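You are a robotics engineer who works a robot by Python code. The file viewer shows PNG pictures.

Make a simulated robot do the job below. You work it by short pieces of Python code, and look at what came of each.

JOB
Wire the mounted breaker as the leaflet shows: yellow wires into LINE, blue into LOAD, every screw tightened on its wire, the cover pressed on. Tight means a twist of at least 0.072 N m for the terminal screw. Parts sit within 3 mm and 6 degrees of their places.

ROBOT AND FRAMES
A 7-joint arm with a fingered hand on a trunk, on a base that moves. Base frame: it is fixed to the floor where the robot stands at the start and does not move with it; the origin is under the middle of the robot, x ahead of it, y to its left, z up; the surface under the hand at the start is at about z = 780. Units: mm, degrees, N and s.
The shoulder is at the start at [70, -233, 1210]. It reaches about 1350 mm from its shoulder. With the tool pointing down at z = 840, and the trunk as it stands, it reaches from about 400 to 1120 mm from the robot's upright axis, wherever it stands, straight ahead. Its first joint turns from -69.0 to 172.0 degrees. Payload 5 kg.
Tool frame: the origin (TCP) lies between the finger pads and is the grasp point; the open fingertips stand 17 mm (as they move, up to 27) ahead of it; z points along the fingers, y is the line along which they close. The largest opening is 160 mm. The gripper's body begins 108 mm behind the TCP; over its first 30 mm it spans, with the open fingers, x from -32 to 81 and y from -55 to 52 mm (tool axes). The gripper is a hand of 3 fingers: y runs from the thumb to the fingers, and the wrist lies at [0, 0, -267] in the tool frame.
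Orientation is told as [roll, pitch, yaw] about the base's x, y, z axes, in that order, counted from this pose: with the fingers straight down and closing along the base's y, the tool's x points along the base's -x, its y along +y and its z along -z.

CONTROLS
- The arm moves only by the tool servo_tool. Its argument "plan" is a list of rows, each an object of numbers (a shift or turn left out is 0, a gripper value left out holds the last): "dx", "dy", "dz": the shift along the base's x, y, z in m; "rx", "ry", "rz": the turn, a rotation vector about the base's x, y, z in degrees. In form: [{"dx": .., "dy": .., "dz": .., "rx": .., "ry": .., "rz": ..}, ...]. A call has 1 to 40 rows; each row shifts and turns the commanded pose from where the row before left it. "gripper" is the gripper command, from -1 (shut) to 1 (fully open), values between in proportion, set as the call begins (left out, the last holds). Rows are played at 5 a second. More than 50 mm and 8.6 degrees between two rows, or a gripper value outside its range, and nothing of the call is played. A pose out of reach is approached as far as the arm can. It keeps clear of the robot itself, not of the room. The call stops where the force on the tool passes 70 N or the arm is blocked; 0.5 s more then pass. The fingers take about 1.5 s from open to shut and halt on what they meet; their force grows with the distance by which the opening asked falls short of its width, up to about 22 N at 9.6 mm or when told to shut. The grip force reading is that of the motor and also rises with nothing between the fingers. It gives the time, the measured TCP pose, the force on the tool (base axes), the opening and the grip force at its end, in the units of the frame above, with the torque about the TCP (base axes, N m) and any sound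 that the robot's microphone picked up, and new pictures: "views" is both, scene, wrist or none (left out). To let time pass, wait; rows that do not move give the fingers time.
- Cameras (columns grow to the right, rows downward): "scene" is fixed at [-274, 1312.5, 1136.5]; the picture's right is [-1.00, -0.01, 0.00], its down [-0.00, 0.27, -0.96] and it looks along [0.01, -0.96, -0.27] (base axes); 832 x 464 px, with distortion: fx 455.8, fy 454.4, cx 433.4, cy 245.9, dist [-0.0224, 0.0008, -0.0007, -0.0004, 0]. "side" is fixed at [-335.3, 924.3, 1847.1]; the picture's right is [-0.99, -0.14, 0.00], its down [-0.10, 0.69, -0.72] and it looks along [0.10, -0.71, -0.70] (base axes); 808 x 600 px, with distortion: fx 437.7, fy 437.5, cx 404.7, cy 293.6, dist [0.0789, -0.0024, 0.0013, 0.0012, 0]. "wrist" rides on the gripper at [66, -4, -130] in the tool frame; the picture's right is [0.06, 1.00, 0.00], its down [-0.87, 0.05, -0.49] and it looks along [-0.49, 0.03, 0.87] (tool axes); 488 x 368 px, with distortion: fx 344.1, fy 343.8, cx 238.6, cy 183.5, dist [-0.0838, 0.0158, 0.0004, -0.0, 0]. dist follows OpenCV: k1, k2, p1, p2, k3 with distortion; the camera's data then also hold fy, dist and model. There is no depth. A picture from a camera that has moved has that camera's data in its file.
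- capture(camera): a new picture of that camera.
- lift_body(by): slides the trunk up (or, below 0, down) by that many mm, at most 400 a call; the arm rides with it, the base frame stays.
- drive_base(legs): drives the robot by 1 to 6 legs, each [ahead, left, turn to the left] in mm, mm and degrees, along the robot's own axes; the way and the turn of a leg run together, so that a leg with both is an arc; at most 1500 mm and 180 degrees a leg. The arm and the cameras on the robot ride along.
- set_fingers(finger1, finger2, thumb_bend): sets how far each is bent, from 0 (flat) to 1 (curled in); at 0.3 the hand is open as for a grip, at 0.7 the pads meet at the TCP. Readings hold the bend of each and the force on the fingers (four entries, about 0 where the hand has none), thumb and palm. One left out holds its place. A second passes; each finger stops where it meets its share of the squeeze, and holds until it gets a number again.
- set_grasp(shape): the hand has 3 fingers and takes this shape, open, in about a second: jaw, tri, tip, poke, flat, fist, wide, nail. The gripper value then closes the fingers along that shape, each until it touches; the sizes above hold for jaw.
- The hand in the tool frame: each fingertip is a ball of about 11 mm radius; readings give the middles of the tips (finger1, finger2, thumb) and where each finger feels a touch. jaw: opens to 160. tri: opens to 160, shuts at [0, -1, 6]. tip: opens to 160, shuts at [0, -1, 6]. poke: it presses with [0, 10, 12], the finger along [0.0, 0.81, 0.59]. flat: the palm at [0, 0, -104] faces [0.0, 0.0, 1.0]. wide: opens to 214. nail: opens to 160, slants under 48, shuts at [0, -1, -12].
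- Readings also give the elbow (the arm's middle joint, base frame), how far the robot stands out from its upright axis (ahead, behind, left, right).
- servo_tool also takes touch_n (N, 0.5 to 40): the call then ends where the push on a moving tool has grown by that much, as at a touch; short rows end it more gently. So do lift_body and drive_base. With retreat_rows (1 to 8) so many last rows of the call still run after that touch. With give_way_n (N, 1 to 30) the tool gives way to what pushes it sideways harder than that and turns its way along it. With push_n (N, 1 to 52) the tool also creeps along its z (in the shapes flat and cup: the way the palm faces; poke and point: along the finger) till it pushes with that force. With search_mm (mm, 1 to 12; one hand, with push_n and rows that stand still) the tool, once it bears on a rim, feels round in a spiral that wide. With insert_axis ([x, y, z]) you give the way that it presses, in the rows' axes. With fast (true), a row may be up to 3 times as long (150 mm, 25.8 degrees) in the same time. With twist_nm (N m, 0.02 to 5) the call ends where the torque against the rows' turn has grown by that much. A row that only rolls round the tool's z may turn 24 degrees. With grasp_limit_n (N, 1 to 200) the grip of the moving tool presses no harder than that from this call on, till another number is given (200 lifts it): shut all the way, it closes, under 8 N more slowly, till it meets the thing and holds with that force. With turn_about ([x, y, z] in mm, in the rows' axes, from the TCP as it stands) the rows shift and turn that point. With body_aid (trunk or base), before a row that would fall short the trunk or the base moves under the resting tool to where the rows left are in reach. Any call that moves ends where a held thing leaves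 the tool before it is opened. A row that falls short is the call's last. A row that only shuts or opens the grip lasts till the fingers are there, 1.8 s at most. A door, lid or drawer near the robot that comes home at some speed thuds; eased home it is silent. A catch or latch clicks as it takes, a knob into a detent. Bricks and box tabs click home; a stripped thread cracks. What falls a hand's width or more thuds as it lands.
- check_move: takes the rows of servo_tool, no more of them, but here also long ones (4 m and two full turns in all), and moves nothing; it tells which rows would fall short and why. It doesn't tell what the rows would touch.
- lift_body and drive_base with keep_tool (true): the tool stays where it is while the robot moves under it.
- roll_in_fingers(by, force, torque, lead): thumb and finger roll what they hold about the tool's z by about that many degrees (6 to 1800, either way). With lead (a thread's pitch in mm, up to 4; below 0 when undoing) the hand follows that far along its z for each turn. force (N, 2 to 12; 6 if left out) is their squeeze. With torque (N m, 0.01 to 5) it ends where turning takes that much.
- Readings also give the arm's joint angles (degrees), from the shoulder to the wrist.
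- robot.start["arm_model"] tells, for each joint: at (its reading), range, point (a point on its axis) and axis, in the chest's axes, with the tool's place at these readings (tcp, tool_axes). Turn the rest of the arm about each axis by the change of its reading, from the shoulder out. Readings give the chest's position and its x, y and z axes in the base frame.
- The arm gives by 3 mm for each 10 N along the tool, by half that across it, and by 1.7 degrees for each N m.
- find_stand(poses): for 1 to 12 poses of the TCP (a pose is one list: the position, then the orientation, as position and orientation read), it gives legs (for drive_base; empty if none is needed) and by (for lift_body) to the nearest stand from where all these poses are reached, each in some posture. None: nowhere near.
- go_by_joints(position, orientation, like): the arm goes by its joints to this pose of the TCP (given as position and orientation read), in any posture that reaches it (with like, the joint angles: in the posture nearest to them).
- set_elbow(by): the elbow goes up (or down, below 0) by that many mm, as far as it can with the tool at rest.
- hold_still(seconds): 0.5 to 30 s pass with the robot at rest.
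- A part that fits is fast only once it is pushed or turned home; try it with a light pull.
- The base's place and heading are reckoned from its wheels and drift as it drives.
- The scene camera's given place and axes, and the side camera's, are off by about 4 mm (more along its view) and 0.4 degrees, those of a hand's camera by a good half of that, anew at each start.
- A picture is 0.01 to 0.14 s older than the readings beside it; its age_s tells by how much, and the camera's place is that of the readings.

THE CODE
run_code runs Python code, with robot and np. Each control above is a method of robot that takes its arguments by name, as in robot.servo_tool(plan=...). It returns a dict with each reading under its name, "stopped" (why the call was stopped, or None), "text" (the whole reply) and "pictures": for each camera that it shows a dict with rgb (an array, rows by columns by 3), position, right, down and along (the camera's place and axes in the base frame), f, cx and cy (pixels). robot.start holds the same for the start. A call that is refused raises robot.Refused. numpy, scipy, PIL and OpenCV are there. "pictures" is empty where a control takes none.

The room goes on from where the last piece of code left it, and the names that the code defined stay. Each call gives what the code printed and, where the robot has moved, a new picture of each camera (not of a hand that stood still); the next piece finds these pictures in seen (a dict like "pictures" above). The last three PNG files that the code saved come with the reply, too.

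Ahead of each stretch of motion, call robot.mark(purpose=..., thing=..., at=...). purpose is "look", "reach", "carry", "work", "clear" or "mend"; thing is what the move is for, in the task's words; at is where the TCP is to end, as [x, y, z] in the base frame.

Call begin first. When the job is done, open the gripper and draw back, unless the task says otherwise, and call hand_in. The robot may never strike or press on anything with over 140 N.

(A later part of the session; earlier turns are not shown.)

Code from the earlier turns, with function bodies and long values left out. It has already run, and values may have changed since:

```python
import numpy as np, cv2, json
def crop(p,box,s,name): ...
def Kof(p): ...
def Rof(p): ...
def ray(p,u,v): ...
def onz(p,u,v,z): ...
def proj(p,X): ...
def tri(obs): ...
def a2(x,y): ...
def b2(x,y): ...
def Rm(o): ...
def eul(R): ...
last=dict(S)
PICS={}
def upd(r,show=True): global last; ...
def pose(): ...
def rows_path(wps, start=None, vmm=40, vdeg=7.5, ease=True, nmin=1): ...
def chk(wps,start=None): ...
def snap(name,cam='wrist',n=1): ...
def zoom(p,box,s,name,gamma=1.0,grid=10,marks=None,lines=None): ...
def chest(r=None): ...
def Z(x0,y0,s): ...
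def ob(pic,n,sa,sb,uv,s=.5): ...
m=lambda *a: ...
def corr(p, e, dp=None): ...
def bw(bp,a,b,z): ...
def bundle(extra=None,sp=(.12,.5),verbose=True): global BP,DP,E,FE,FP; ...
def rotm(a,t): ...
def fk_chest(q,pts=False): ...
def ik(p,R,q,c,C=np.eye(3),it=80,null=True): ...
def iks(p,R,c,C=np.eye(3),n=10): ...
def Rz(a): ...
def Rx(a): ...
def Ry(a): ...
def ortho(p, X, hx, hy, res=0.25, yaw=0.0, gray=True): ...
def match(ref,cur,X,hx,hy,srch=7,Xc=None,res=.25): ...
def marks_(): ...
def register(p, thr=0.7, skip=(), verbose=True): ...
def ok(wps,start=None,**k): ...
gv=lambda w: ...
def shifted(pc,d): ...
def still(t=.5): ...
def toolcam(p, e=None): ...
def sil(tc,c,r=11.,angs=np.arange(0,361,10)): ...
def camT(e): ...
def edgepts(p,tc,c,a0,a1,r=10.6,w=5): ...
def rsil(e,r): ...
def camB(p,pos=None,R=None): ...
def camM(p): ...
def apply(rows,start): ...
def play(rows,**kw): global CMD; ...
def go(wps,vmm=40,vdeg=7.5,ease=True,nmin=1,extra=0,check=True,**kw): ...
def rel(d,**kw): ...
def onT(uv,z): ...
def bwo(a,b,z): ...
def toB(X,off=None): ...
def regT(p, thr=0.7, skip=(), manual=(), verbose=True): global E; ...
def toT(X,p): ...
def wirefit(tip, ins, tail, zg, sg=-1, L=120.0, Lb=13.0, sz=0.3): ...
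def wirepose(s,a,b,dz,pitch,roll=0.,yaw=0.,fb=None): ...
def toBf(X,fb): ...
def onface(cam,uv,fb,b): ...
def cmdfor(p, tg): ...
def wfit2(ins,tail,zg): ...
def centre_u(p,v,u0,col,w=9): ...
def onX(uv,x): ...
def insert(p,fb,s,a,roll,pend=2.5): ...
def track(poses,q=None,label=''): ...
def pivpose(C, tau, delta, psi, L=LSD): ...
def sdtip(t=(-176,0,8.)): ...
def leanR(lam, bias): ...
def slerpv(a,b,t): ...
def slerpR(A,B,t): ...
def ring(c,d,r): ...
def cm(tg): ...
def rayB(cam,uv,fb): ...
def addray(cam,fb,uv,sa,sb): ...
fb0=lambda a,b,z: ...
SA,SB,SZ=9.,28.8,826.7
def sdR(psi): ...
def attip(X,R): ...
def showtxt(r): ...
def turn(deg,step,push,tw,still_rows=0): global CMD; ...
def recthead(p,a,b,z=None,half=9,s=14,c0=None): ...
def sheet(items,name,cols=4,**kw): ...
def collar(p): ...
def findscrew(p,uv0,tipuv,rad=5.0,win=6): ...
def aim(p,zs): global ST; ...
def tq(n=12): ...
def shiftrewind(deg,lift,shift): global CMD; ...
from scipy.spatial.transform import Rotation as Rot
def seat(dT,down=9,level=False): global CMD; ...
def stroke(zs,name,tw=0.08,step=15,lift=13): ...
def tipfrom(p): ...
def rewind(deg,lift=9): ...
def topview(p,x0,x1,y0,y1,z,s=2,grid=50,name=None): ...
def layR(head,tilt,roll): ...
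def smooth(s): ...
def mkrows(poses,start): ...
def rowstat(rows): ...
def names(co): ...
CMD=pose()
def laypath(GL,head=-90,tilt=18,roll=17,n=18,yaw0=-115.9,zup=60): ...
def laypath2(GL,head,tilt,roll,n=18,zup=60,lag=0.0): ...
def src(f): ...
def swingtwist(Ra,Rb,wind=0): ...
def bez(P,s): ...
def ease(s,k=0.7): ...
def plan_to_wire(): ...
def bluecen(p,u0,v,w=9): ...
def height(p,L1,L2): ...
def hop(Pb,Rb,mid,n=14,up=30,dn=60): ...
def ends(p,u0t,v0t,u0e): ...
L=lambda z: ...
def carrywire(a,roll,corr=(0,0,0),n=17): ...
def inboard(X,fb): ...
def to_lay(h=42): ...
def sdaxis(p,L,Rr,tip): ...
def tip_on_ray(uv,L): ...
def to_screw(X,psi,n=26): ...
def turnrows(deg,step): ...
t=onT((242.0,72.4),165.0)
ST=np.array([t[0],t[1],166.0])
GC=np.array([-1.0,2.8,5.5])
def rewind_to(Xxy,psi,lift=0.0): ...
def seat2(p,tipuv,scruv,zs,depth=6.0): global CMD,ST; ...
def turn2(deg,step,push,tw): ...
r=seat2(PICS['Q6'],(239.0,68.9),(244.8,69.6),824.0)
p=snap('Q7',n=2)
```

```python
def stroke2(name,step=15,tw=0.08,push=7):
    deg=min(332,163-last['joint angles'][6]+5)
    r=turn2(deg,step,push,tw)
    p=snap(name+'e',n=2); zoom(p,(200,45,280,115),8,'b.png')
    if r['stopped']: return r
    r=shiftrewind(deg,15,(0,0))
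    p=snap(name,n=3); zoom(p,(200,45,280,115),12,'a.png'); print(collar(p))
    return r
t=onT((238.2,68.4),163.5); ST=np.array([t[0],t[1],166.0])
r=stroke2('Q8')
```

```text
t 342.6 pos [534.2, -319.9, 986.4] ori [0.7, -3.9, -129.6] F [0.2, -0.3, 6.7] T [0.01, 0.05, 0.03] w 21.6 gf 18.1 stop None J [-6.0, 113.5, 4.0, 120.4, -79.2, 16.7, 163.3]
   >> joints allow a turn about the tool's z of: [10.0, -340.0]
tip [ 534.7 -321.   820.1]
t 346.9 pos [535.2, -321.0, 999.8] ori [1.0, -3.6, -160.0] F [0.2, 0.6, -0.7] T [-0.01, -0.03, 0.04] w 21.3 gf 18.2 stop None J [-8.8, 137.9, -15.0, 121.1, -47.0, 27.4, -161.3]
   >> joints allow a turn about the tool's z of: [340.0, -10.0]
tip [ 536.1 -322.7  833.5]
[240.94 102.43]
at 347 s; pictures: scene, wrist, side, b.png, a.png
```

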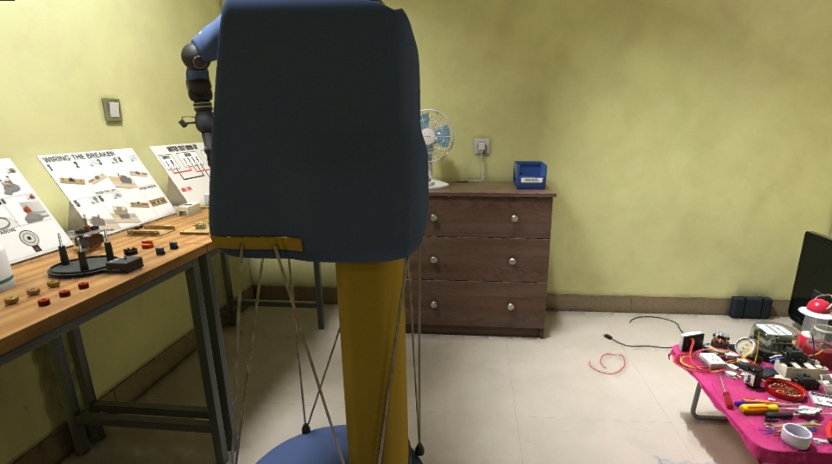

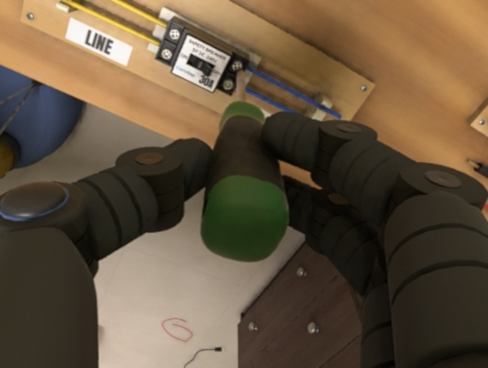

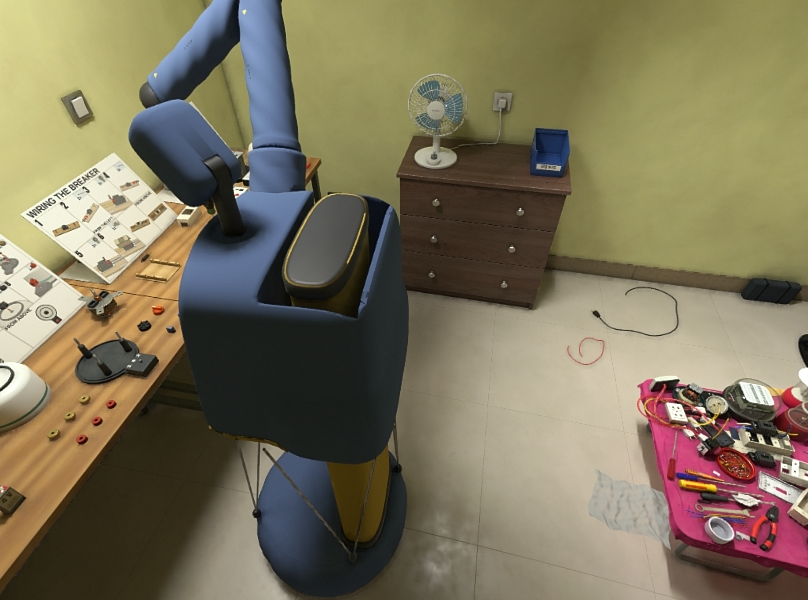

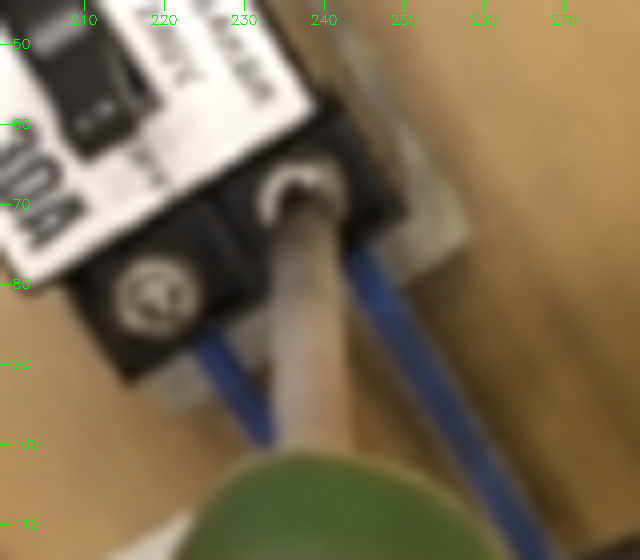

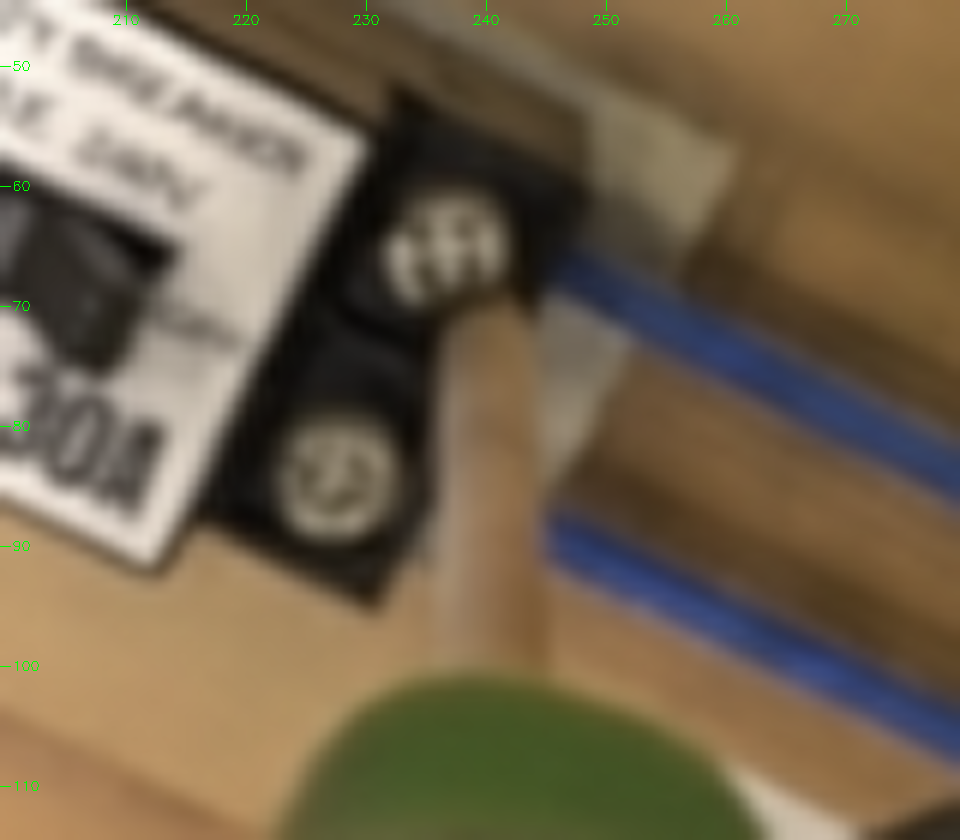

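```python
r=seat2(PICS['Q8'],(240.0,68.8),(236.7,65.7),823.3)
p=snap('Q9',n=2); zoom(p,(200,45,280,115),8,'c.png')
if r['stopped'] and (CMD[0]+CMD[1]@ST)[2]>818: r=stroke2('Q10')
```

```text
ST [ 10.2   0.6 166. ] tip [ 536.2 -324.4  833.5] screw [ 534.9 -322.   823.3] d [ -1.2   2.4 -10.2]
t 348.6 pos [533.9, -318.0, 988.3] ori [0.8, -4.1, -160.1] F [-0.4, 0.9, -0.1] T [0.03, 0.0, 0.03] w 21.3 gf 18.5 stop stopped in row 6: the force on the tool changed by as much as was asked; the commanded pose now lies on the row's line, as far along as the tool got J [-9.3, 134.8, -12.8, 121.0, -50.6, 26.1, -161.7]
tip [ 533.3 -321.3  822. ]
t 353.7 pos [531.2, -318.7, 985.9] ori [1.0, -4.2, -129.8] F [0.7, -0.1, 5.3] T [-0.02, 0.02, 0.01] w 21.5 gf 18.2 stop None J [-6.4, 113.4, 4.6, 121.0, -79.7, 16.2, 164.2]
   >> joints allow a turn about the tool's z of: [0.0, -340.0]
tip [ 532.6 -322.5  819.6]
t 358.0 pos [536.5, -317.1, 999.7] ori [0.9, -4.5, -160.2] F [0.1, -0.6, 0.4] T [-0.01, 0.01, -0.01] w 21.5 gf 17.9 stop None J [-9.7, 137.6, -13.9, 120.9, -48.0, 27.7, -160.8]
   >> joints allow a turn about the tool's z of: [340.0, -10.0]
tip [ 534.9 -321.1  833.4]
[240.65 102.66]
at 358 s; pictures: scene, wrist, side, c.png, b.png, a.png
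```

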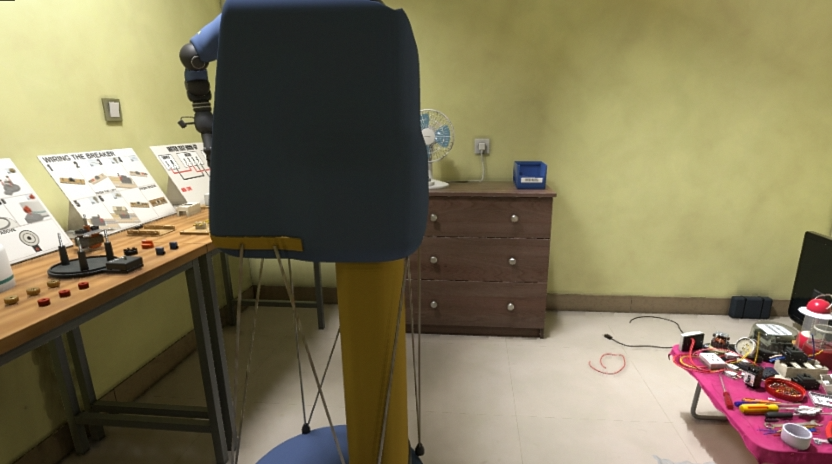

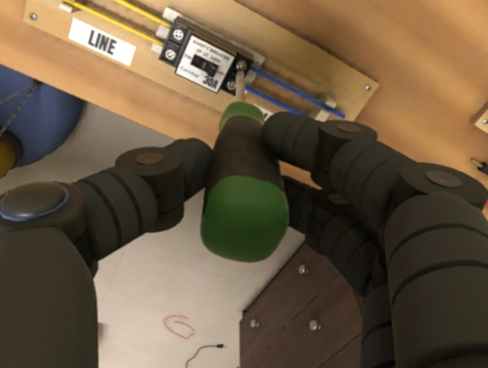

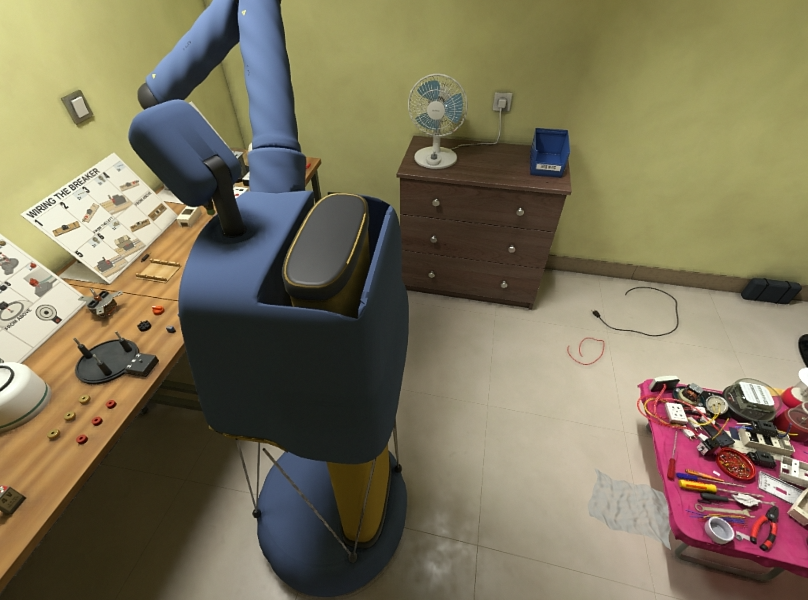

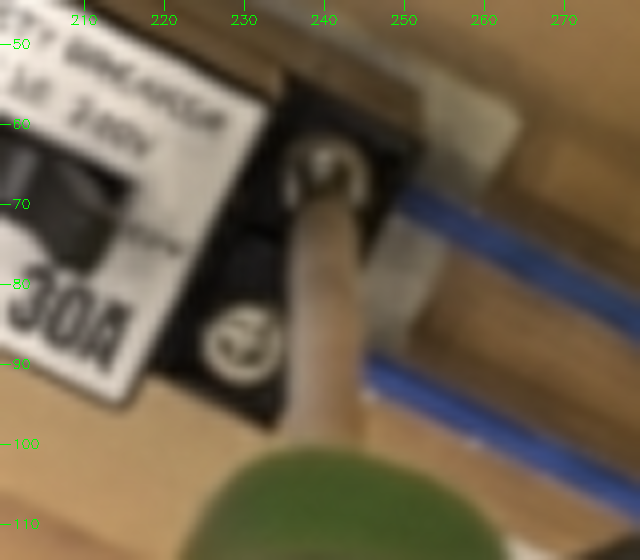

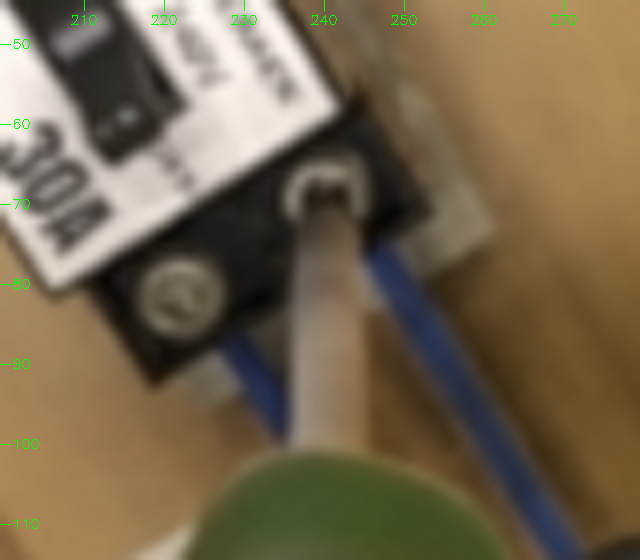

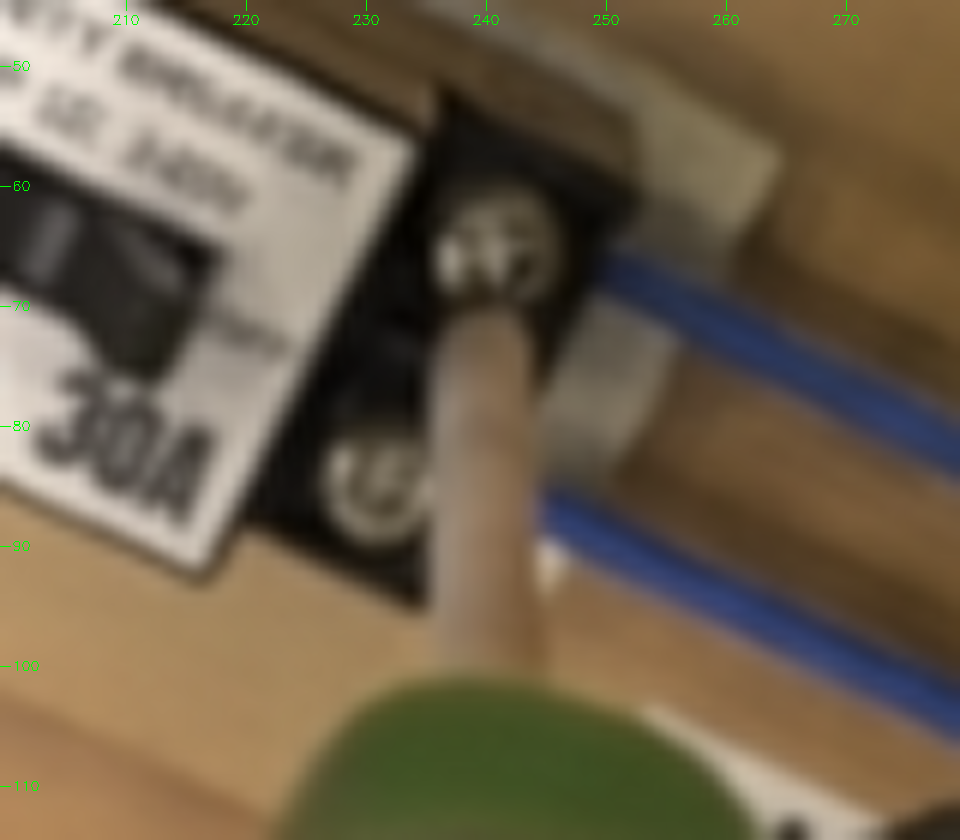

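```python
r=seat2(PICS['Q10'],(239.6,68.9),(241.0,65.6),822.6)
p=snap('Q11',n=2); zoom(p,(200,45,280,115),8,'c.png')
if r['stopped'] and (CMD[0]+CMD[1]@ST)[2]>817: r=stroke2('Q12',step=11,push=8)
```

```text
ST [ 10.1   0.3 166. ] tip [ 534.7 -320.8  833.4] screw [ 534.9 -322.2  822.6] d [  0.2  -1.4 -10.8]
t 359.7 pos [533.7, -319.9, 987.2] ori [0.8, -3.8, -160.3] F [-0.5, 0.6, 0.8] T [0.04, -0.02, -0.01] w 22.0 gf 18.0 stop stopped in row 6: the force on the tool changed by as much as was asked; the commanded pose now lies on the row's line, as far along as the tool got J [-8.7, 133.9, -12.6, 121.0, -51.6, 25.7, -161.9]
tip [ 533.7 -322.6  820.9]
t 365.8 pos [529.2, -323.2, 986.3] ori [0.8, -3.4, -87.9] F [1.0, 0.3, 0.5] T [0.0, -0.02, 0.02] w 22.1 gf 18.1 stop stopped in row 27: the torque grew by the amount asked; the commanded pose is now the measured one J [-0.7, 112.2, -0.1, 122.2, -78.3, 14.5, 122.1]
   >> joints allow a turn about the tool's z of: [50.0, -300.0]
   >> stopped in row 27: the torque grew by the amount asked; the commanded pose is now the measured one
tip [ 531.8 -322.9  820. ]
at 366 s; pictures: scene, wrist, side, c.png, b.png
```

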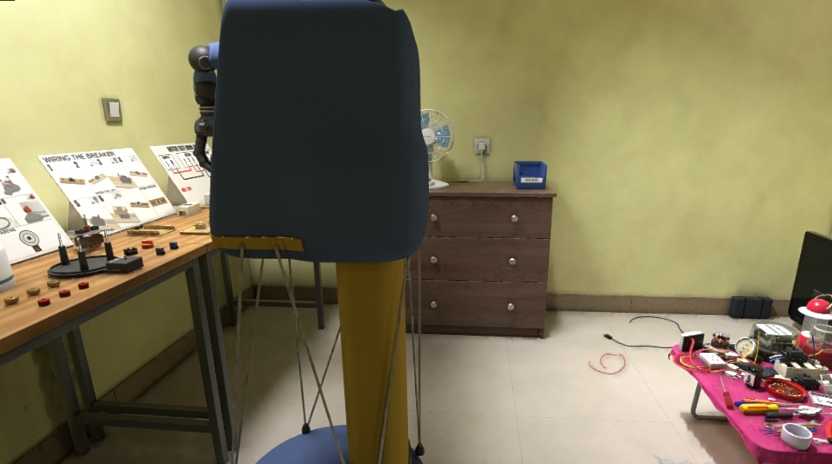

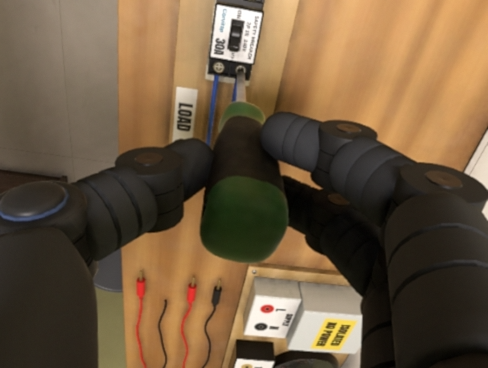

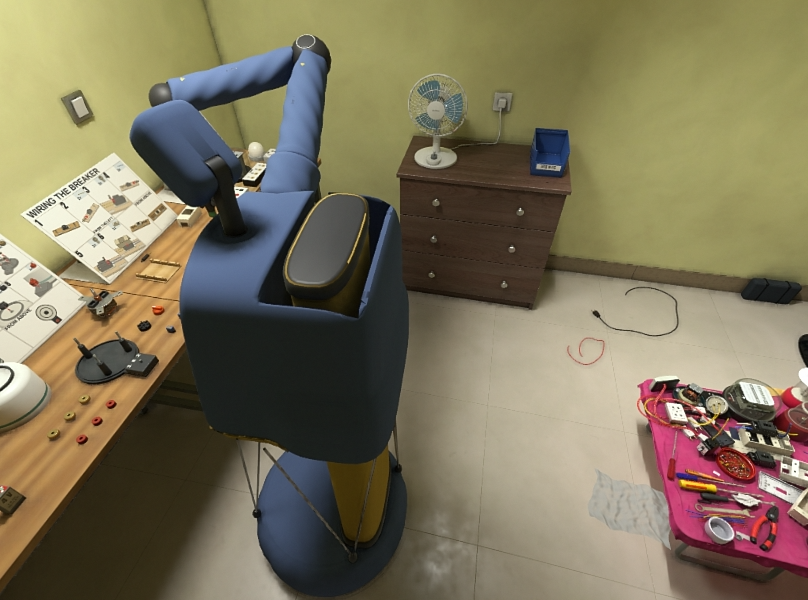

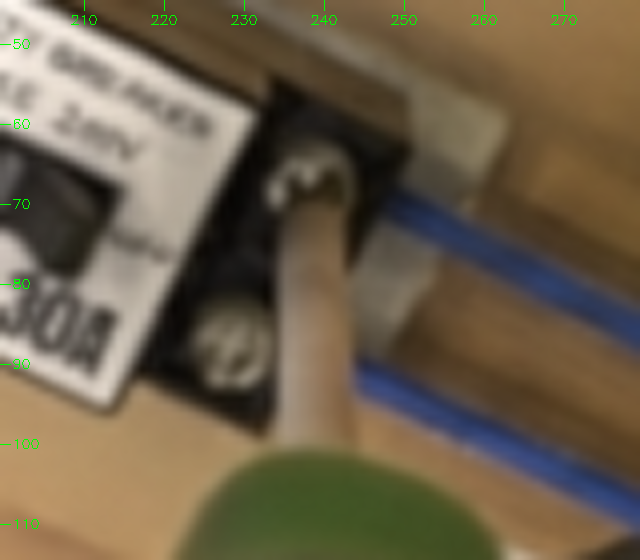

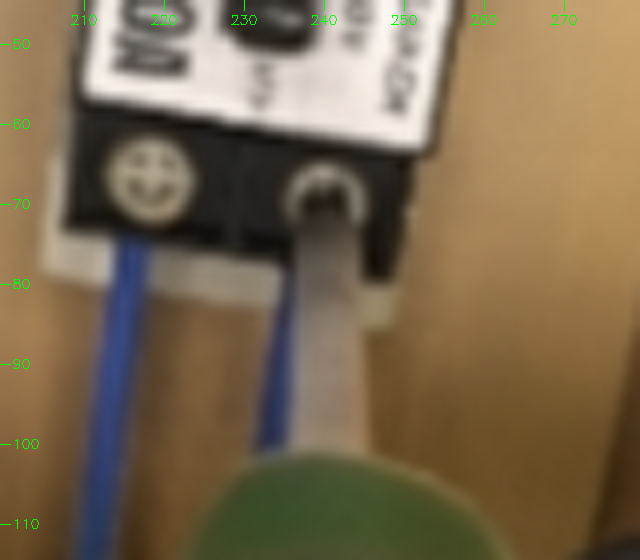

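```python
t=onT((240.3,70.0),163.5); ST=np.array([t[0],t[1],166.0])
r=turn(21,3,9,0.14)
for i in range(2):
    r=robot.hold_still(seconds=0.5); upd(r); showtxt(r); print(r['finger forces'])
p=snap('Q13',n=2); zoom(p,(200,45,280,115),8,'b.png')
```

```text
t 368.9 pos [530.5, -322.0, 986.5] ori [0.9, -3.6, -108.9] F [-0.2, 0.2, 7.1] T [0.02, 0.0, 0.16] w 22.1 gf 18.2 stop None J [-3.2, 112.4, 2.1, 121.6, -79.3, 15.0, 143.1]
   >> joints allow a turn about the tool's z of: [30.0, -320.0]
tip [ 533.5 -324.   820.3]
t 369.4 pos [530.5, -321.8, 986.5] ori [0.9, -3.6, -108.9] F [0.3, 0.3, 7.0] T [-0.02, -0.01, 0.17] w 22.1 gf 18.2 stop None J [-3.2, 112.4, 2.1, 121.6, -79.3, 15.0, 143.1]
   >> mean force: [-0.16, -0.31, 7.21]
[9.9, 10.4, 0.0, 0.1, 17.1, 0.0]
t 369.9 pos [530.5, -321.9, 986.5] ori [0.9, -3.6, -108.9] F [0.0, 0.4, 6.8] T [0.05, 0.0, 0.17] w 22.1 gf 17.6 stop None J [-3.2, 112.4, 2.1, 121.6, -79.3, 15.0, 143.1]
   >> mean force: [0.14, 0.11, 7.48]
[10.0, 10.4, 0.0, 0.0, 17.2, 0.1]
at 370 s; pictures: scene, wrist, side, b.png
```

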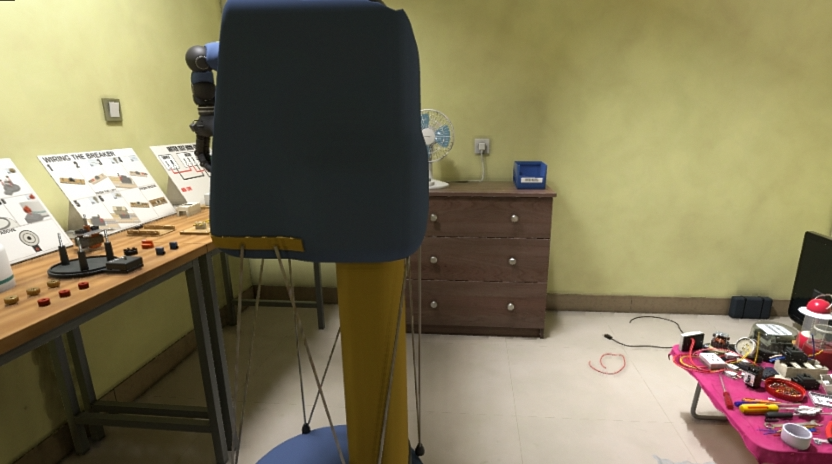

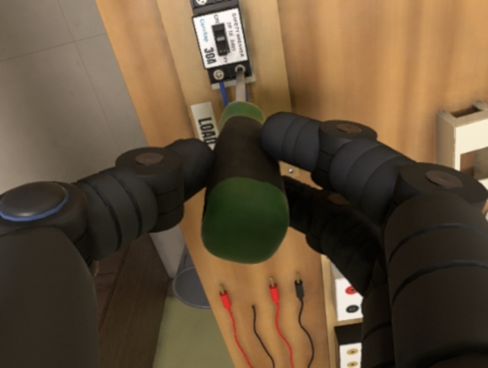

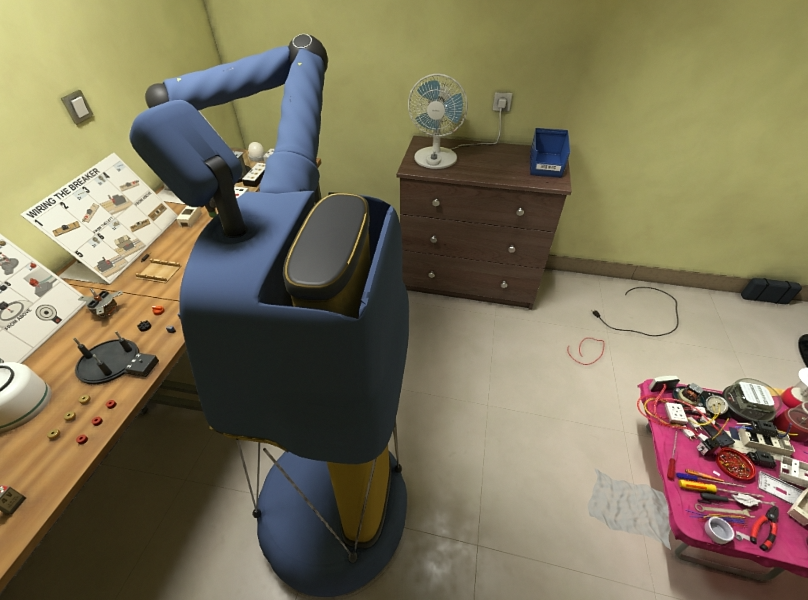

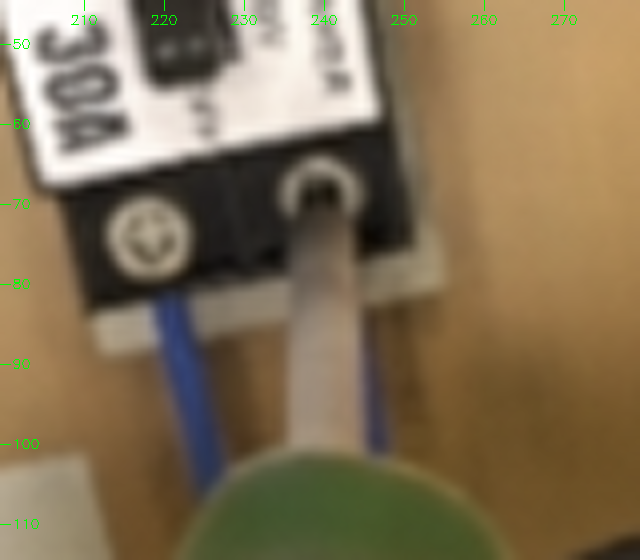

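```python
d=(bwo(-9,-28.8,SZ)-bwo(9,-28.8,SZ))[:2]
robot.mark(purpose='reach',thing='near LOAD terminal screw',at=[516,-318,1000])
r=shiftrewind(309,18,d)
p=snap('R0',n=3); zoom(p,(200,35,280,105),12,'a.png')
```

```text
t 374.0 pos [515.7, -317.5, 1000.4] ori [0.9, -3.7, -160.3] F [-0.4, -0.5, -0.5] T [-0.03, 0.0, 0.02] w 21.0 gf 18.0 stop None J [-5.8, 134.7, -14.5, 122.8, -51.6, 26.2, -162.2]
   >> joints allow a turn about the tool's z of: [340.0, -10.0]
tip [ 515.7 -321.2  834.2]
at 374 s; pictures: scene, wrist, side, a.png
```

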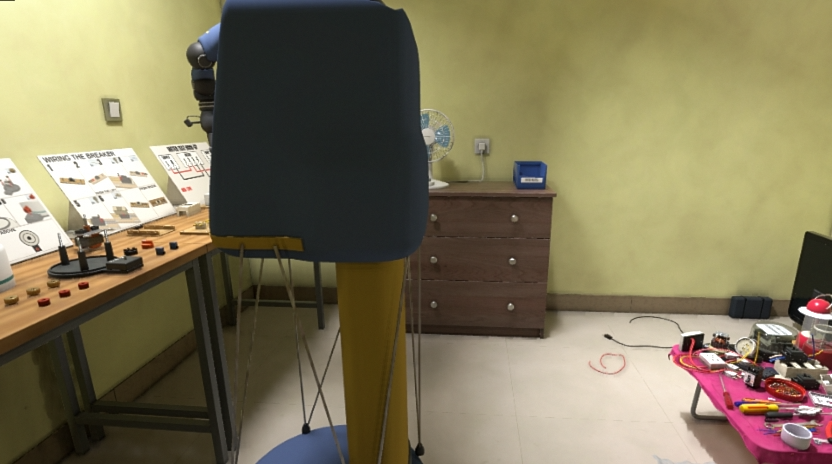

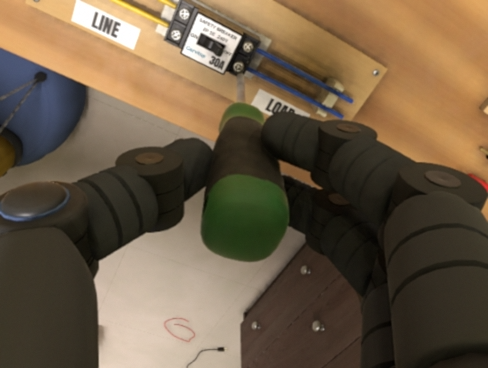

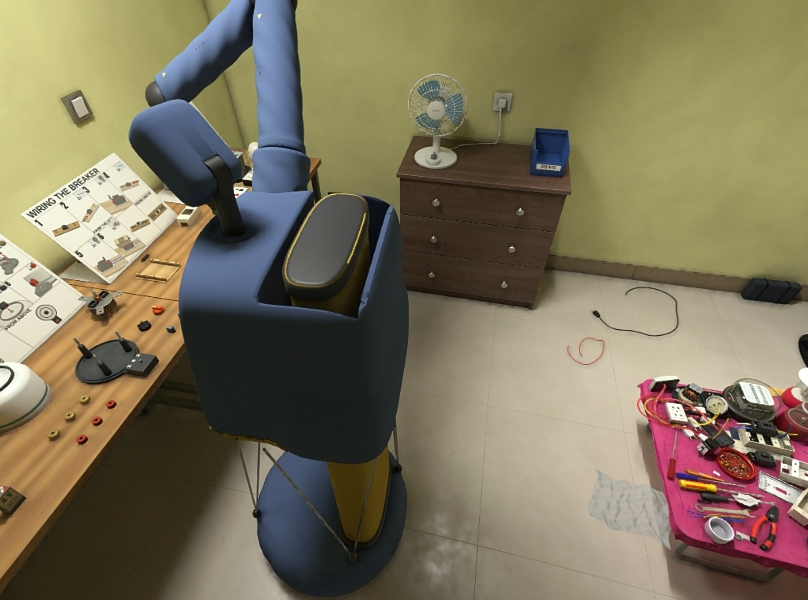

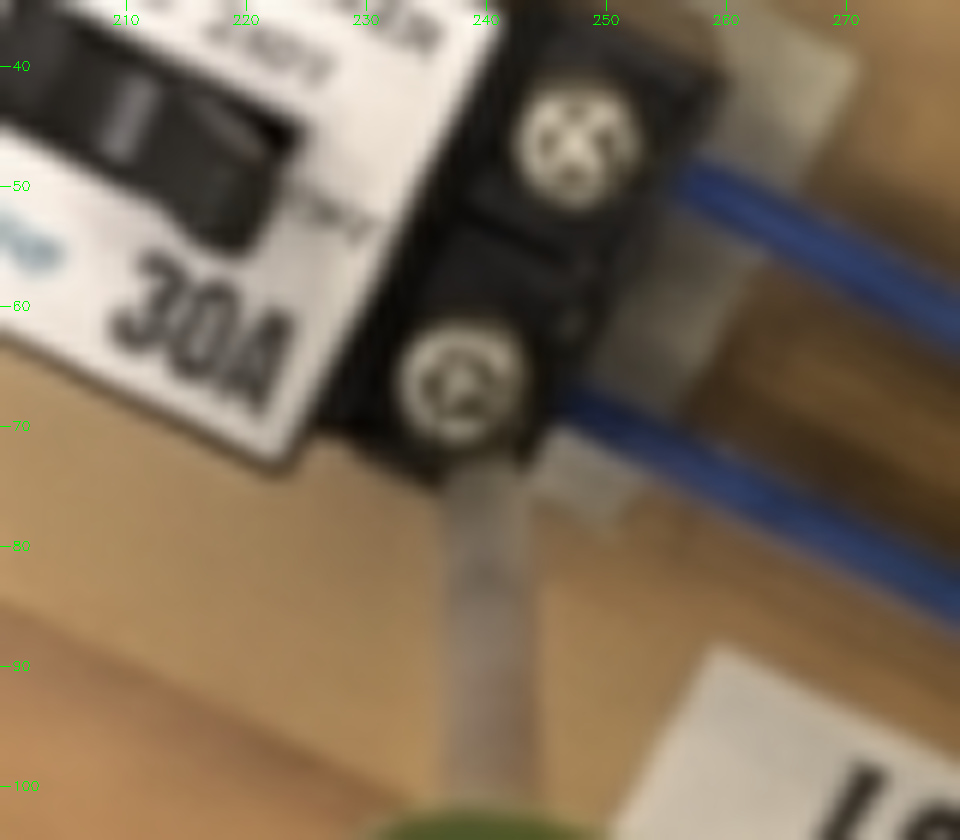

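```python
robot.mark(purpose='work',thing='near LOAD terminal screw',at=[516,-318,986])
r=seat2(PICS['R0'],(240.0,71.0),(237.9,66.2),824.7)
p=snap('R1',n=2); zoom(p,(200,45,280,115),8,'c.png')
if r['stopped'] and (CMD[0]+CMD[1]@ST)[2]>819: r=stroke2('R2')
```

```text
ST [  8.4   0.7 166. ] tip [ 514.6 -321.4  834.2] screw [ 515.2 -319.3  824.7] d [ 0.6  2.1 -9.5]
t 375.8 pos [514.0, -317.0, 988.8] ori [0.8, -3.2, -159.9] F [1.0, 0.4, -0.9] T [0.0, -0.02, 0.0] w 20.9 gf 18.1 stop stopped in row 6: the force on the tool changed by as much as was asked; the commanded pose now lies on the row's line, as far along as the tool got J [-5.9, 133.9, -14.9, 123.3, -51.1, 24.7, -162.1]
tip [ 514.2 -320.1  822.6]
t 380.9 pos [512.1, -318.0, 986.3] ori [0.9, -2.9, -130.4] F [-0.4, 1.2, 5.1] T [-0.02, -0.05, 0.0] w 21.6 gf 18.3 stop None J [0.4, 111.8, -0.6, 123.0, -80.3, 16.0, 164.5]
   >> joints allow a turn about the tool's z of: [0.0, -340.0]
tip [ 514.6 -320.2  820.1]
t 385.1 pos [515.1, -316.6, 999.9] ori [0.8, -3.3, -160.1] F [0.4, -0.1, -0.1] T [0.02, 0.02, 0.02] w 21.2 gf 18.2 stop None J [-5.4, 135.0, -15.1, 123.1, -50.7, 26.1, -162.1]
   >> joints allow a turn about the tool's z of: [340.0, -10.0]
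tip [ 515.  -319.8  833.7]
[240.08 103.56]
at 385 s; pictures: scene, wrist, side, c.png, b.png, a.png
```

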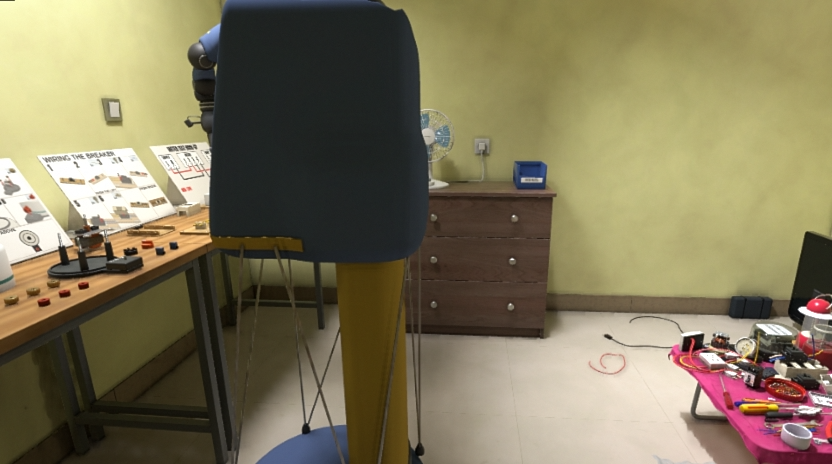

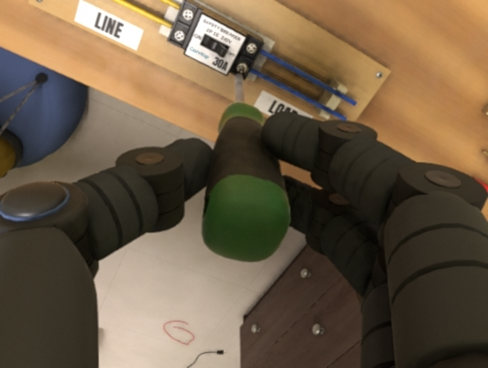

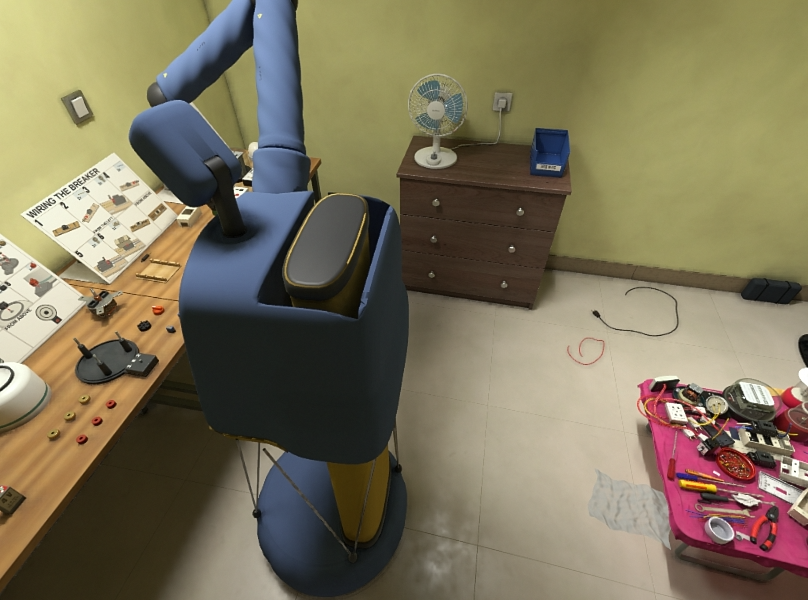

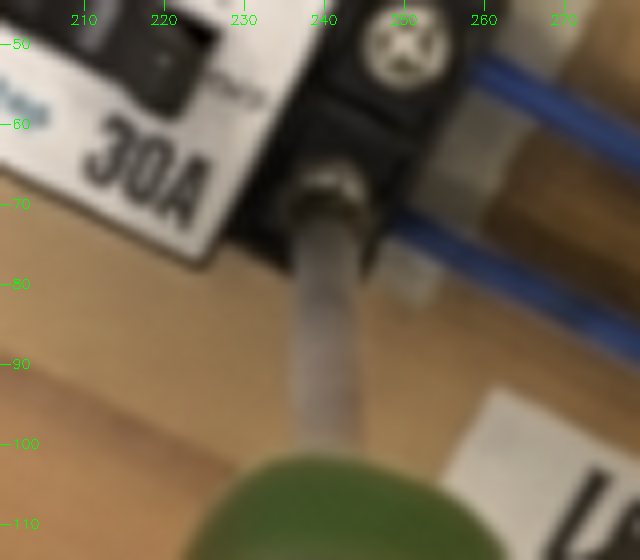

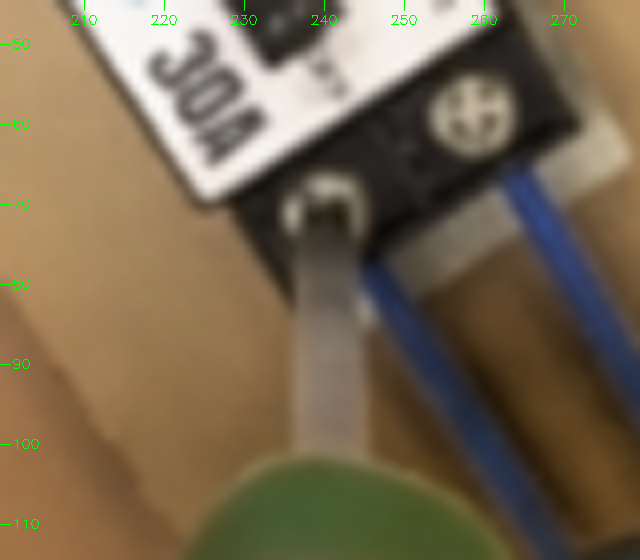

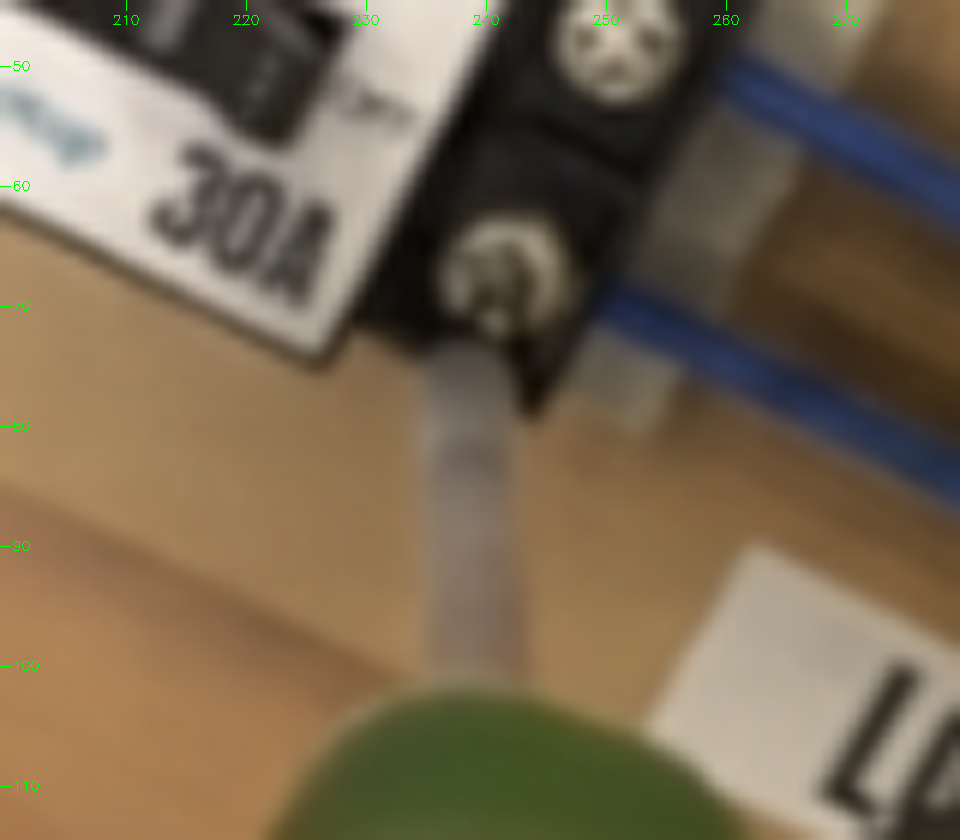

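```python
r=seat2(PICS['R2'],(238.5,71.2),(241.6,67.6),824.0)
if r['stopped'] and (CMD[0]+CMD[1]@ST)[2]>818.5: r=stroke2('R3')
```

```text
ST [  8.2  -0.5 166. ] tip [ 514.4 -318.8  833.7] screw [ 515.8 -321.2  824. ] d [ 1.4 -2.4 -9.7]
t 386.8 pos [515.2, -319.3, 988.2] ori [0.9, -3.1, -159.9] F [0.2, 0.4, 1.2] T [0.03, 0.02, -0.01] w 21.2 gf 18.1 stop stopped in row 6: the force on the tool changed by as much as was asked; the commanded pose now lies on the row's line, as far along as the tool got J [-6.0, 134.3, -15.3, 123.2, -50.3, 24.8, -162.1]
tip [ 515.1 -321.5  822. ]
t 391.9 pos [515.2, -319.5, 985.6] ori [1.0, -3.1, -130.4] F [0.5, 1.6, 8.2] T [-0.01, -0.06, 0.01] w 21.3 gf 17.6 stop None J [-0.4, 112.2, -0.3, 122.6, -80.0, 16.1, 164.3]
   >> joints allow a turn about the tool's z of: [0.0, -340.0]
tip [ 516.5 -321.7  819.4]
t 396.1 pos [514.0, -318.8, 998.9] ori [1.1, -3.2, -159.6] F [0.7, -0.6, -0.6] T [-0.01, -0.01, 0.03] w 21.3 gf 18.6 stop None J [-5.6, 135.6, -15.8, 123.3, -49.6, 25.7, -162.3]
   >> joints allow a turn about the tool's z of: [340.0, -10.0]
tip [ 513.9 -321.7  832.7]
[240.1  103.08]
at 396 s; pictures: scene, wrist, side, b.png, a.png
```

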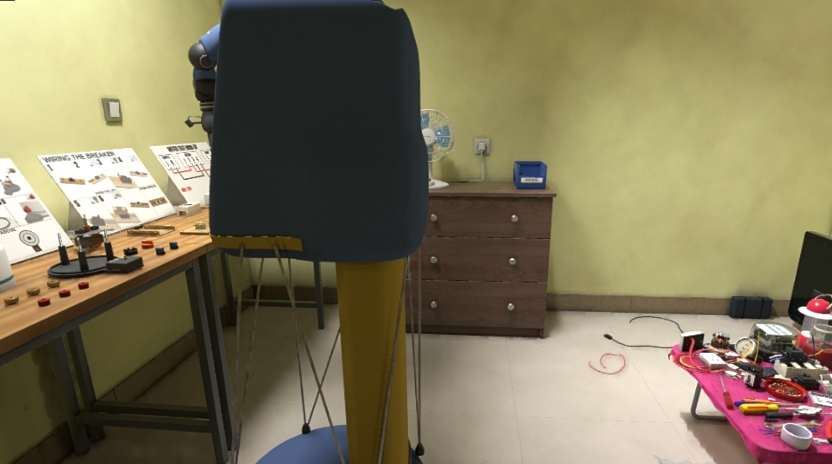

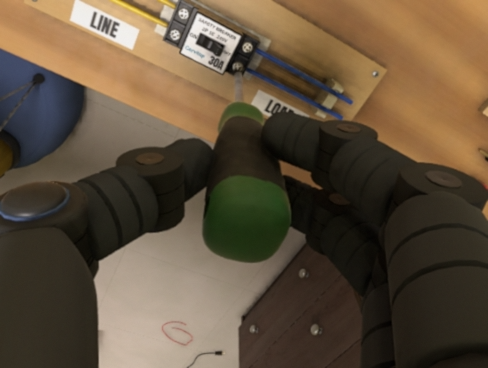

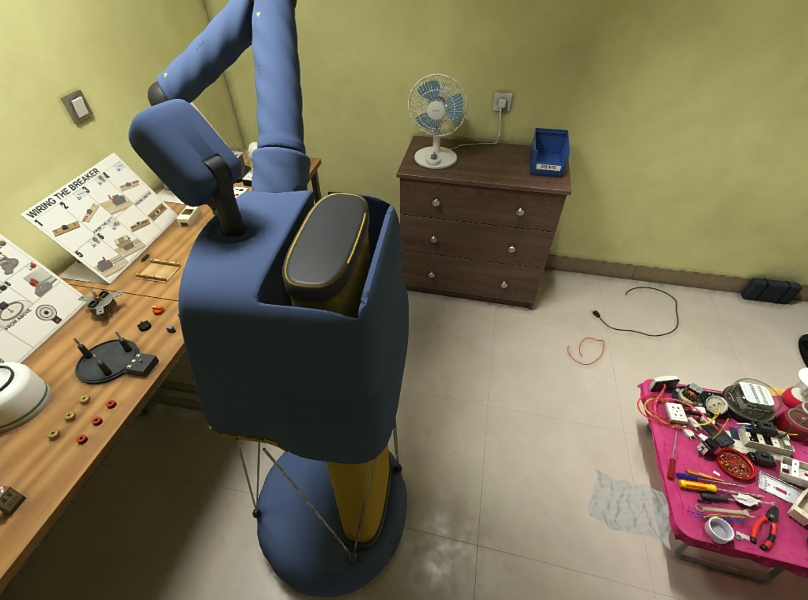

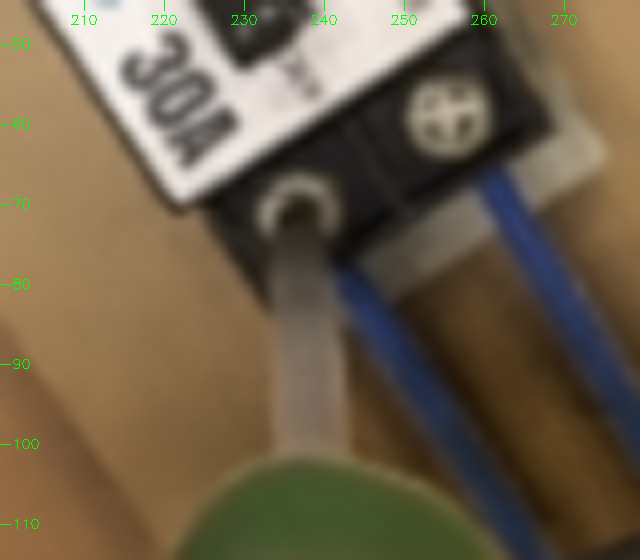

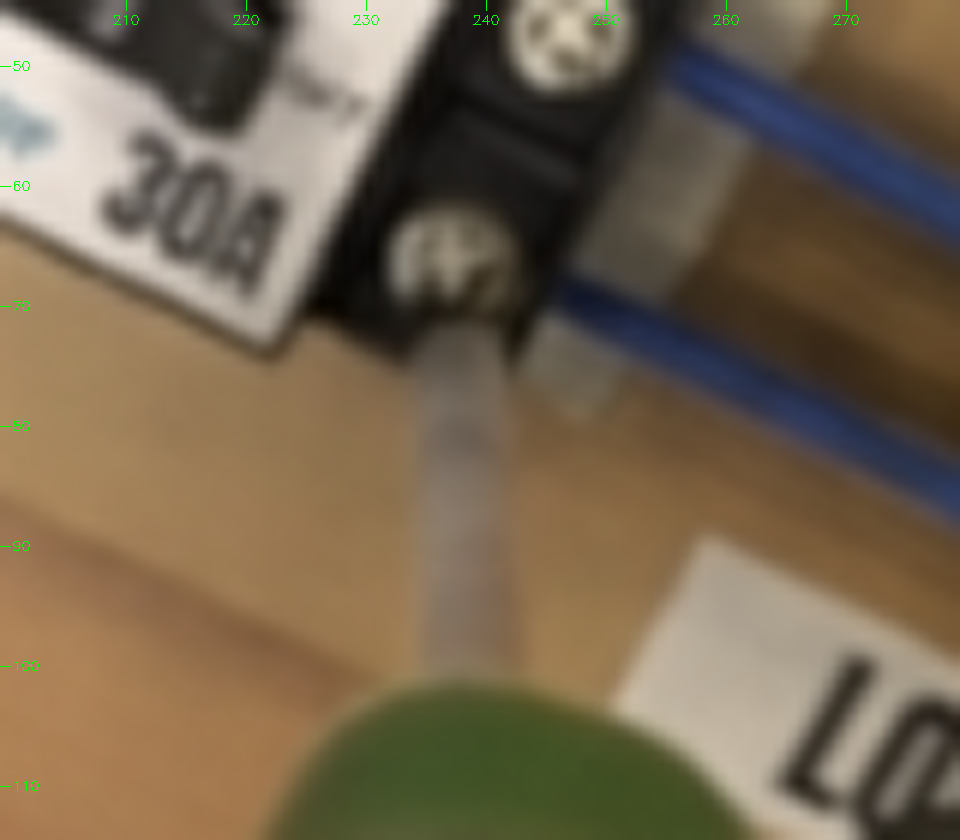

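```python
r=seat2(PICS['R3'],(237.7,70.1),(237.3,66.6),823.3)
if r['stopped'] and (CMD[0]+CMD[1]@ST)[2]>818: r=stroke2('R4')
```

```text
ST [  9.   -1.3 166. ] tip [ 514.4 -320.7  832.7] screw [ 514.7 -320.3  823.3] d [ 0.3  0.4 -9.4]
t 397.9 pos [515.7, -315.6, 987.4] ori [1.5, -3.3, -159.9] F [-0.6, -0.4, 0.0] T [-0.03, 0.0, -0.02] w 21.6 gf 17.5 stop stopped in row 6: the force on the tool changed by as much as was asked; the commanded pose now lies on the row's line, as far along as the tool got J [-6.8, 135.1, -15.2, 123.6, -49.5, 24.2, -161.3]
tip [ 516.2 -318.7  821.2]
t 402.9 pos [515.0, -316.9, 985.4] ori [1.5, -3.5, -129.5] F [0.0, 0.7, 8.4] T [-0.04, 0.03, -0.01] w 21.9 gf 18.2 stop None J [-0.9, 112.5, -0.1, 123.3, -79.5, 15.4, 164.3]
   >> joints allow a turn about the tool's z of: [0.0, -340.0]
tip [ 516.7 -319.7  819.2]
t 407.2 pos [516.9, -316.8, 998.2] ori [1.5, -3.7, -160.0] F [0.1, -0.5, -0.8] T [0.04, 0.01, 0.03] w 21.8 gf 18.1 stop None J [-6.6, 136.0, -15.2, 123.3, -49.5, 25.5, -161.3]
   >> joints allow a turn about the tool's z of: [340.0, -10.0]
tip [ 516.3 -320.3  832. ]
[240.3  103.99]
at 407 s; pictures: scene, wrist, side, b.png, a.png
```

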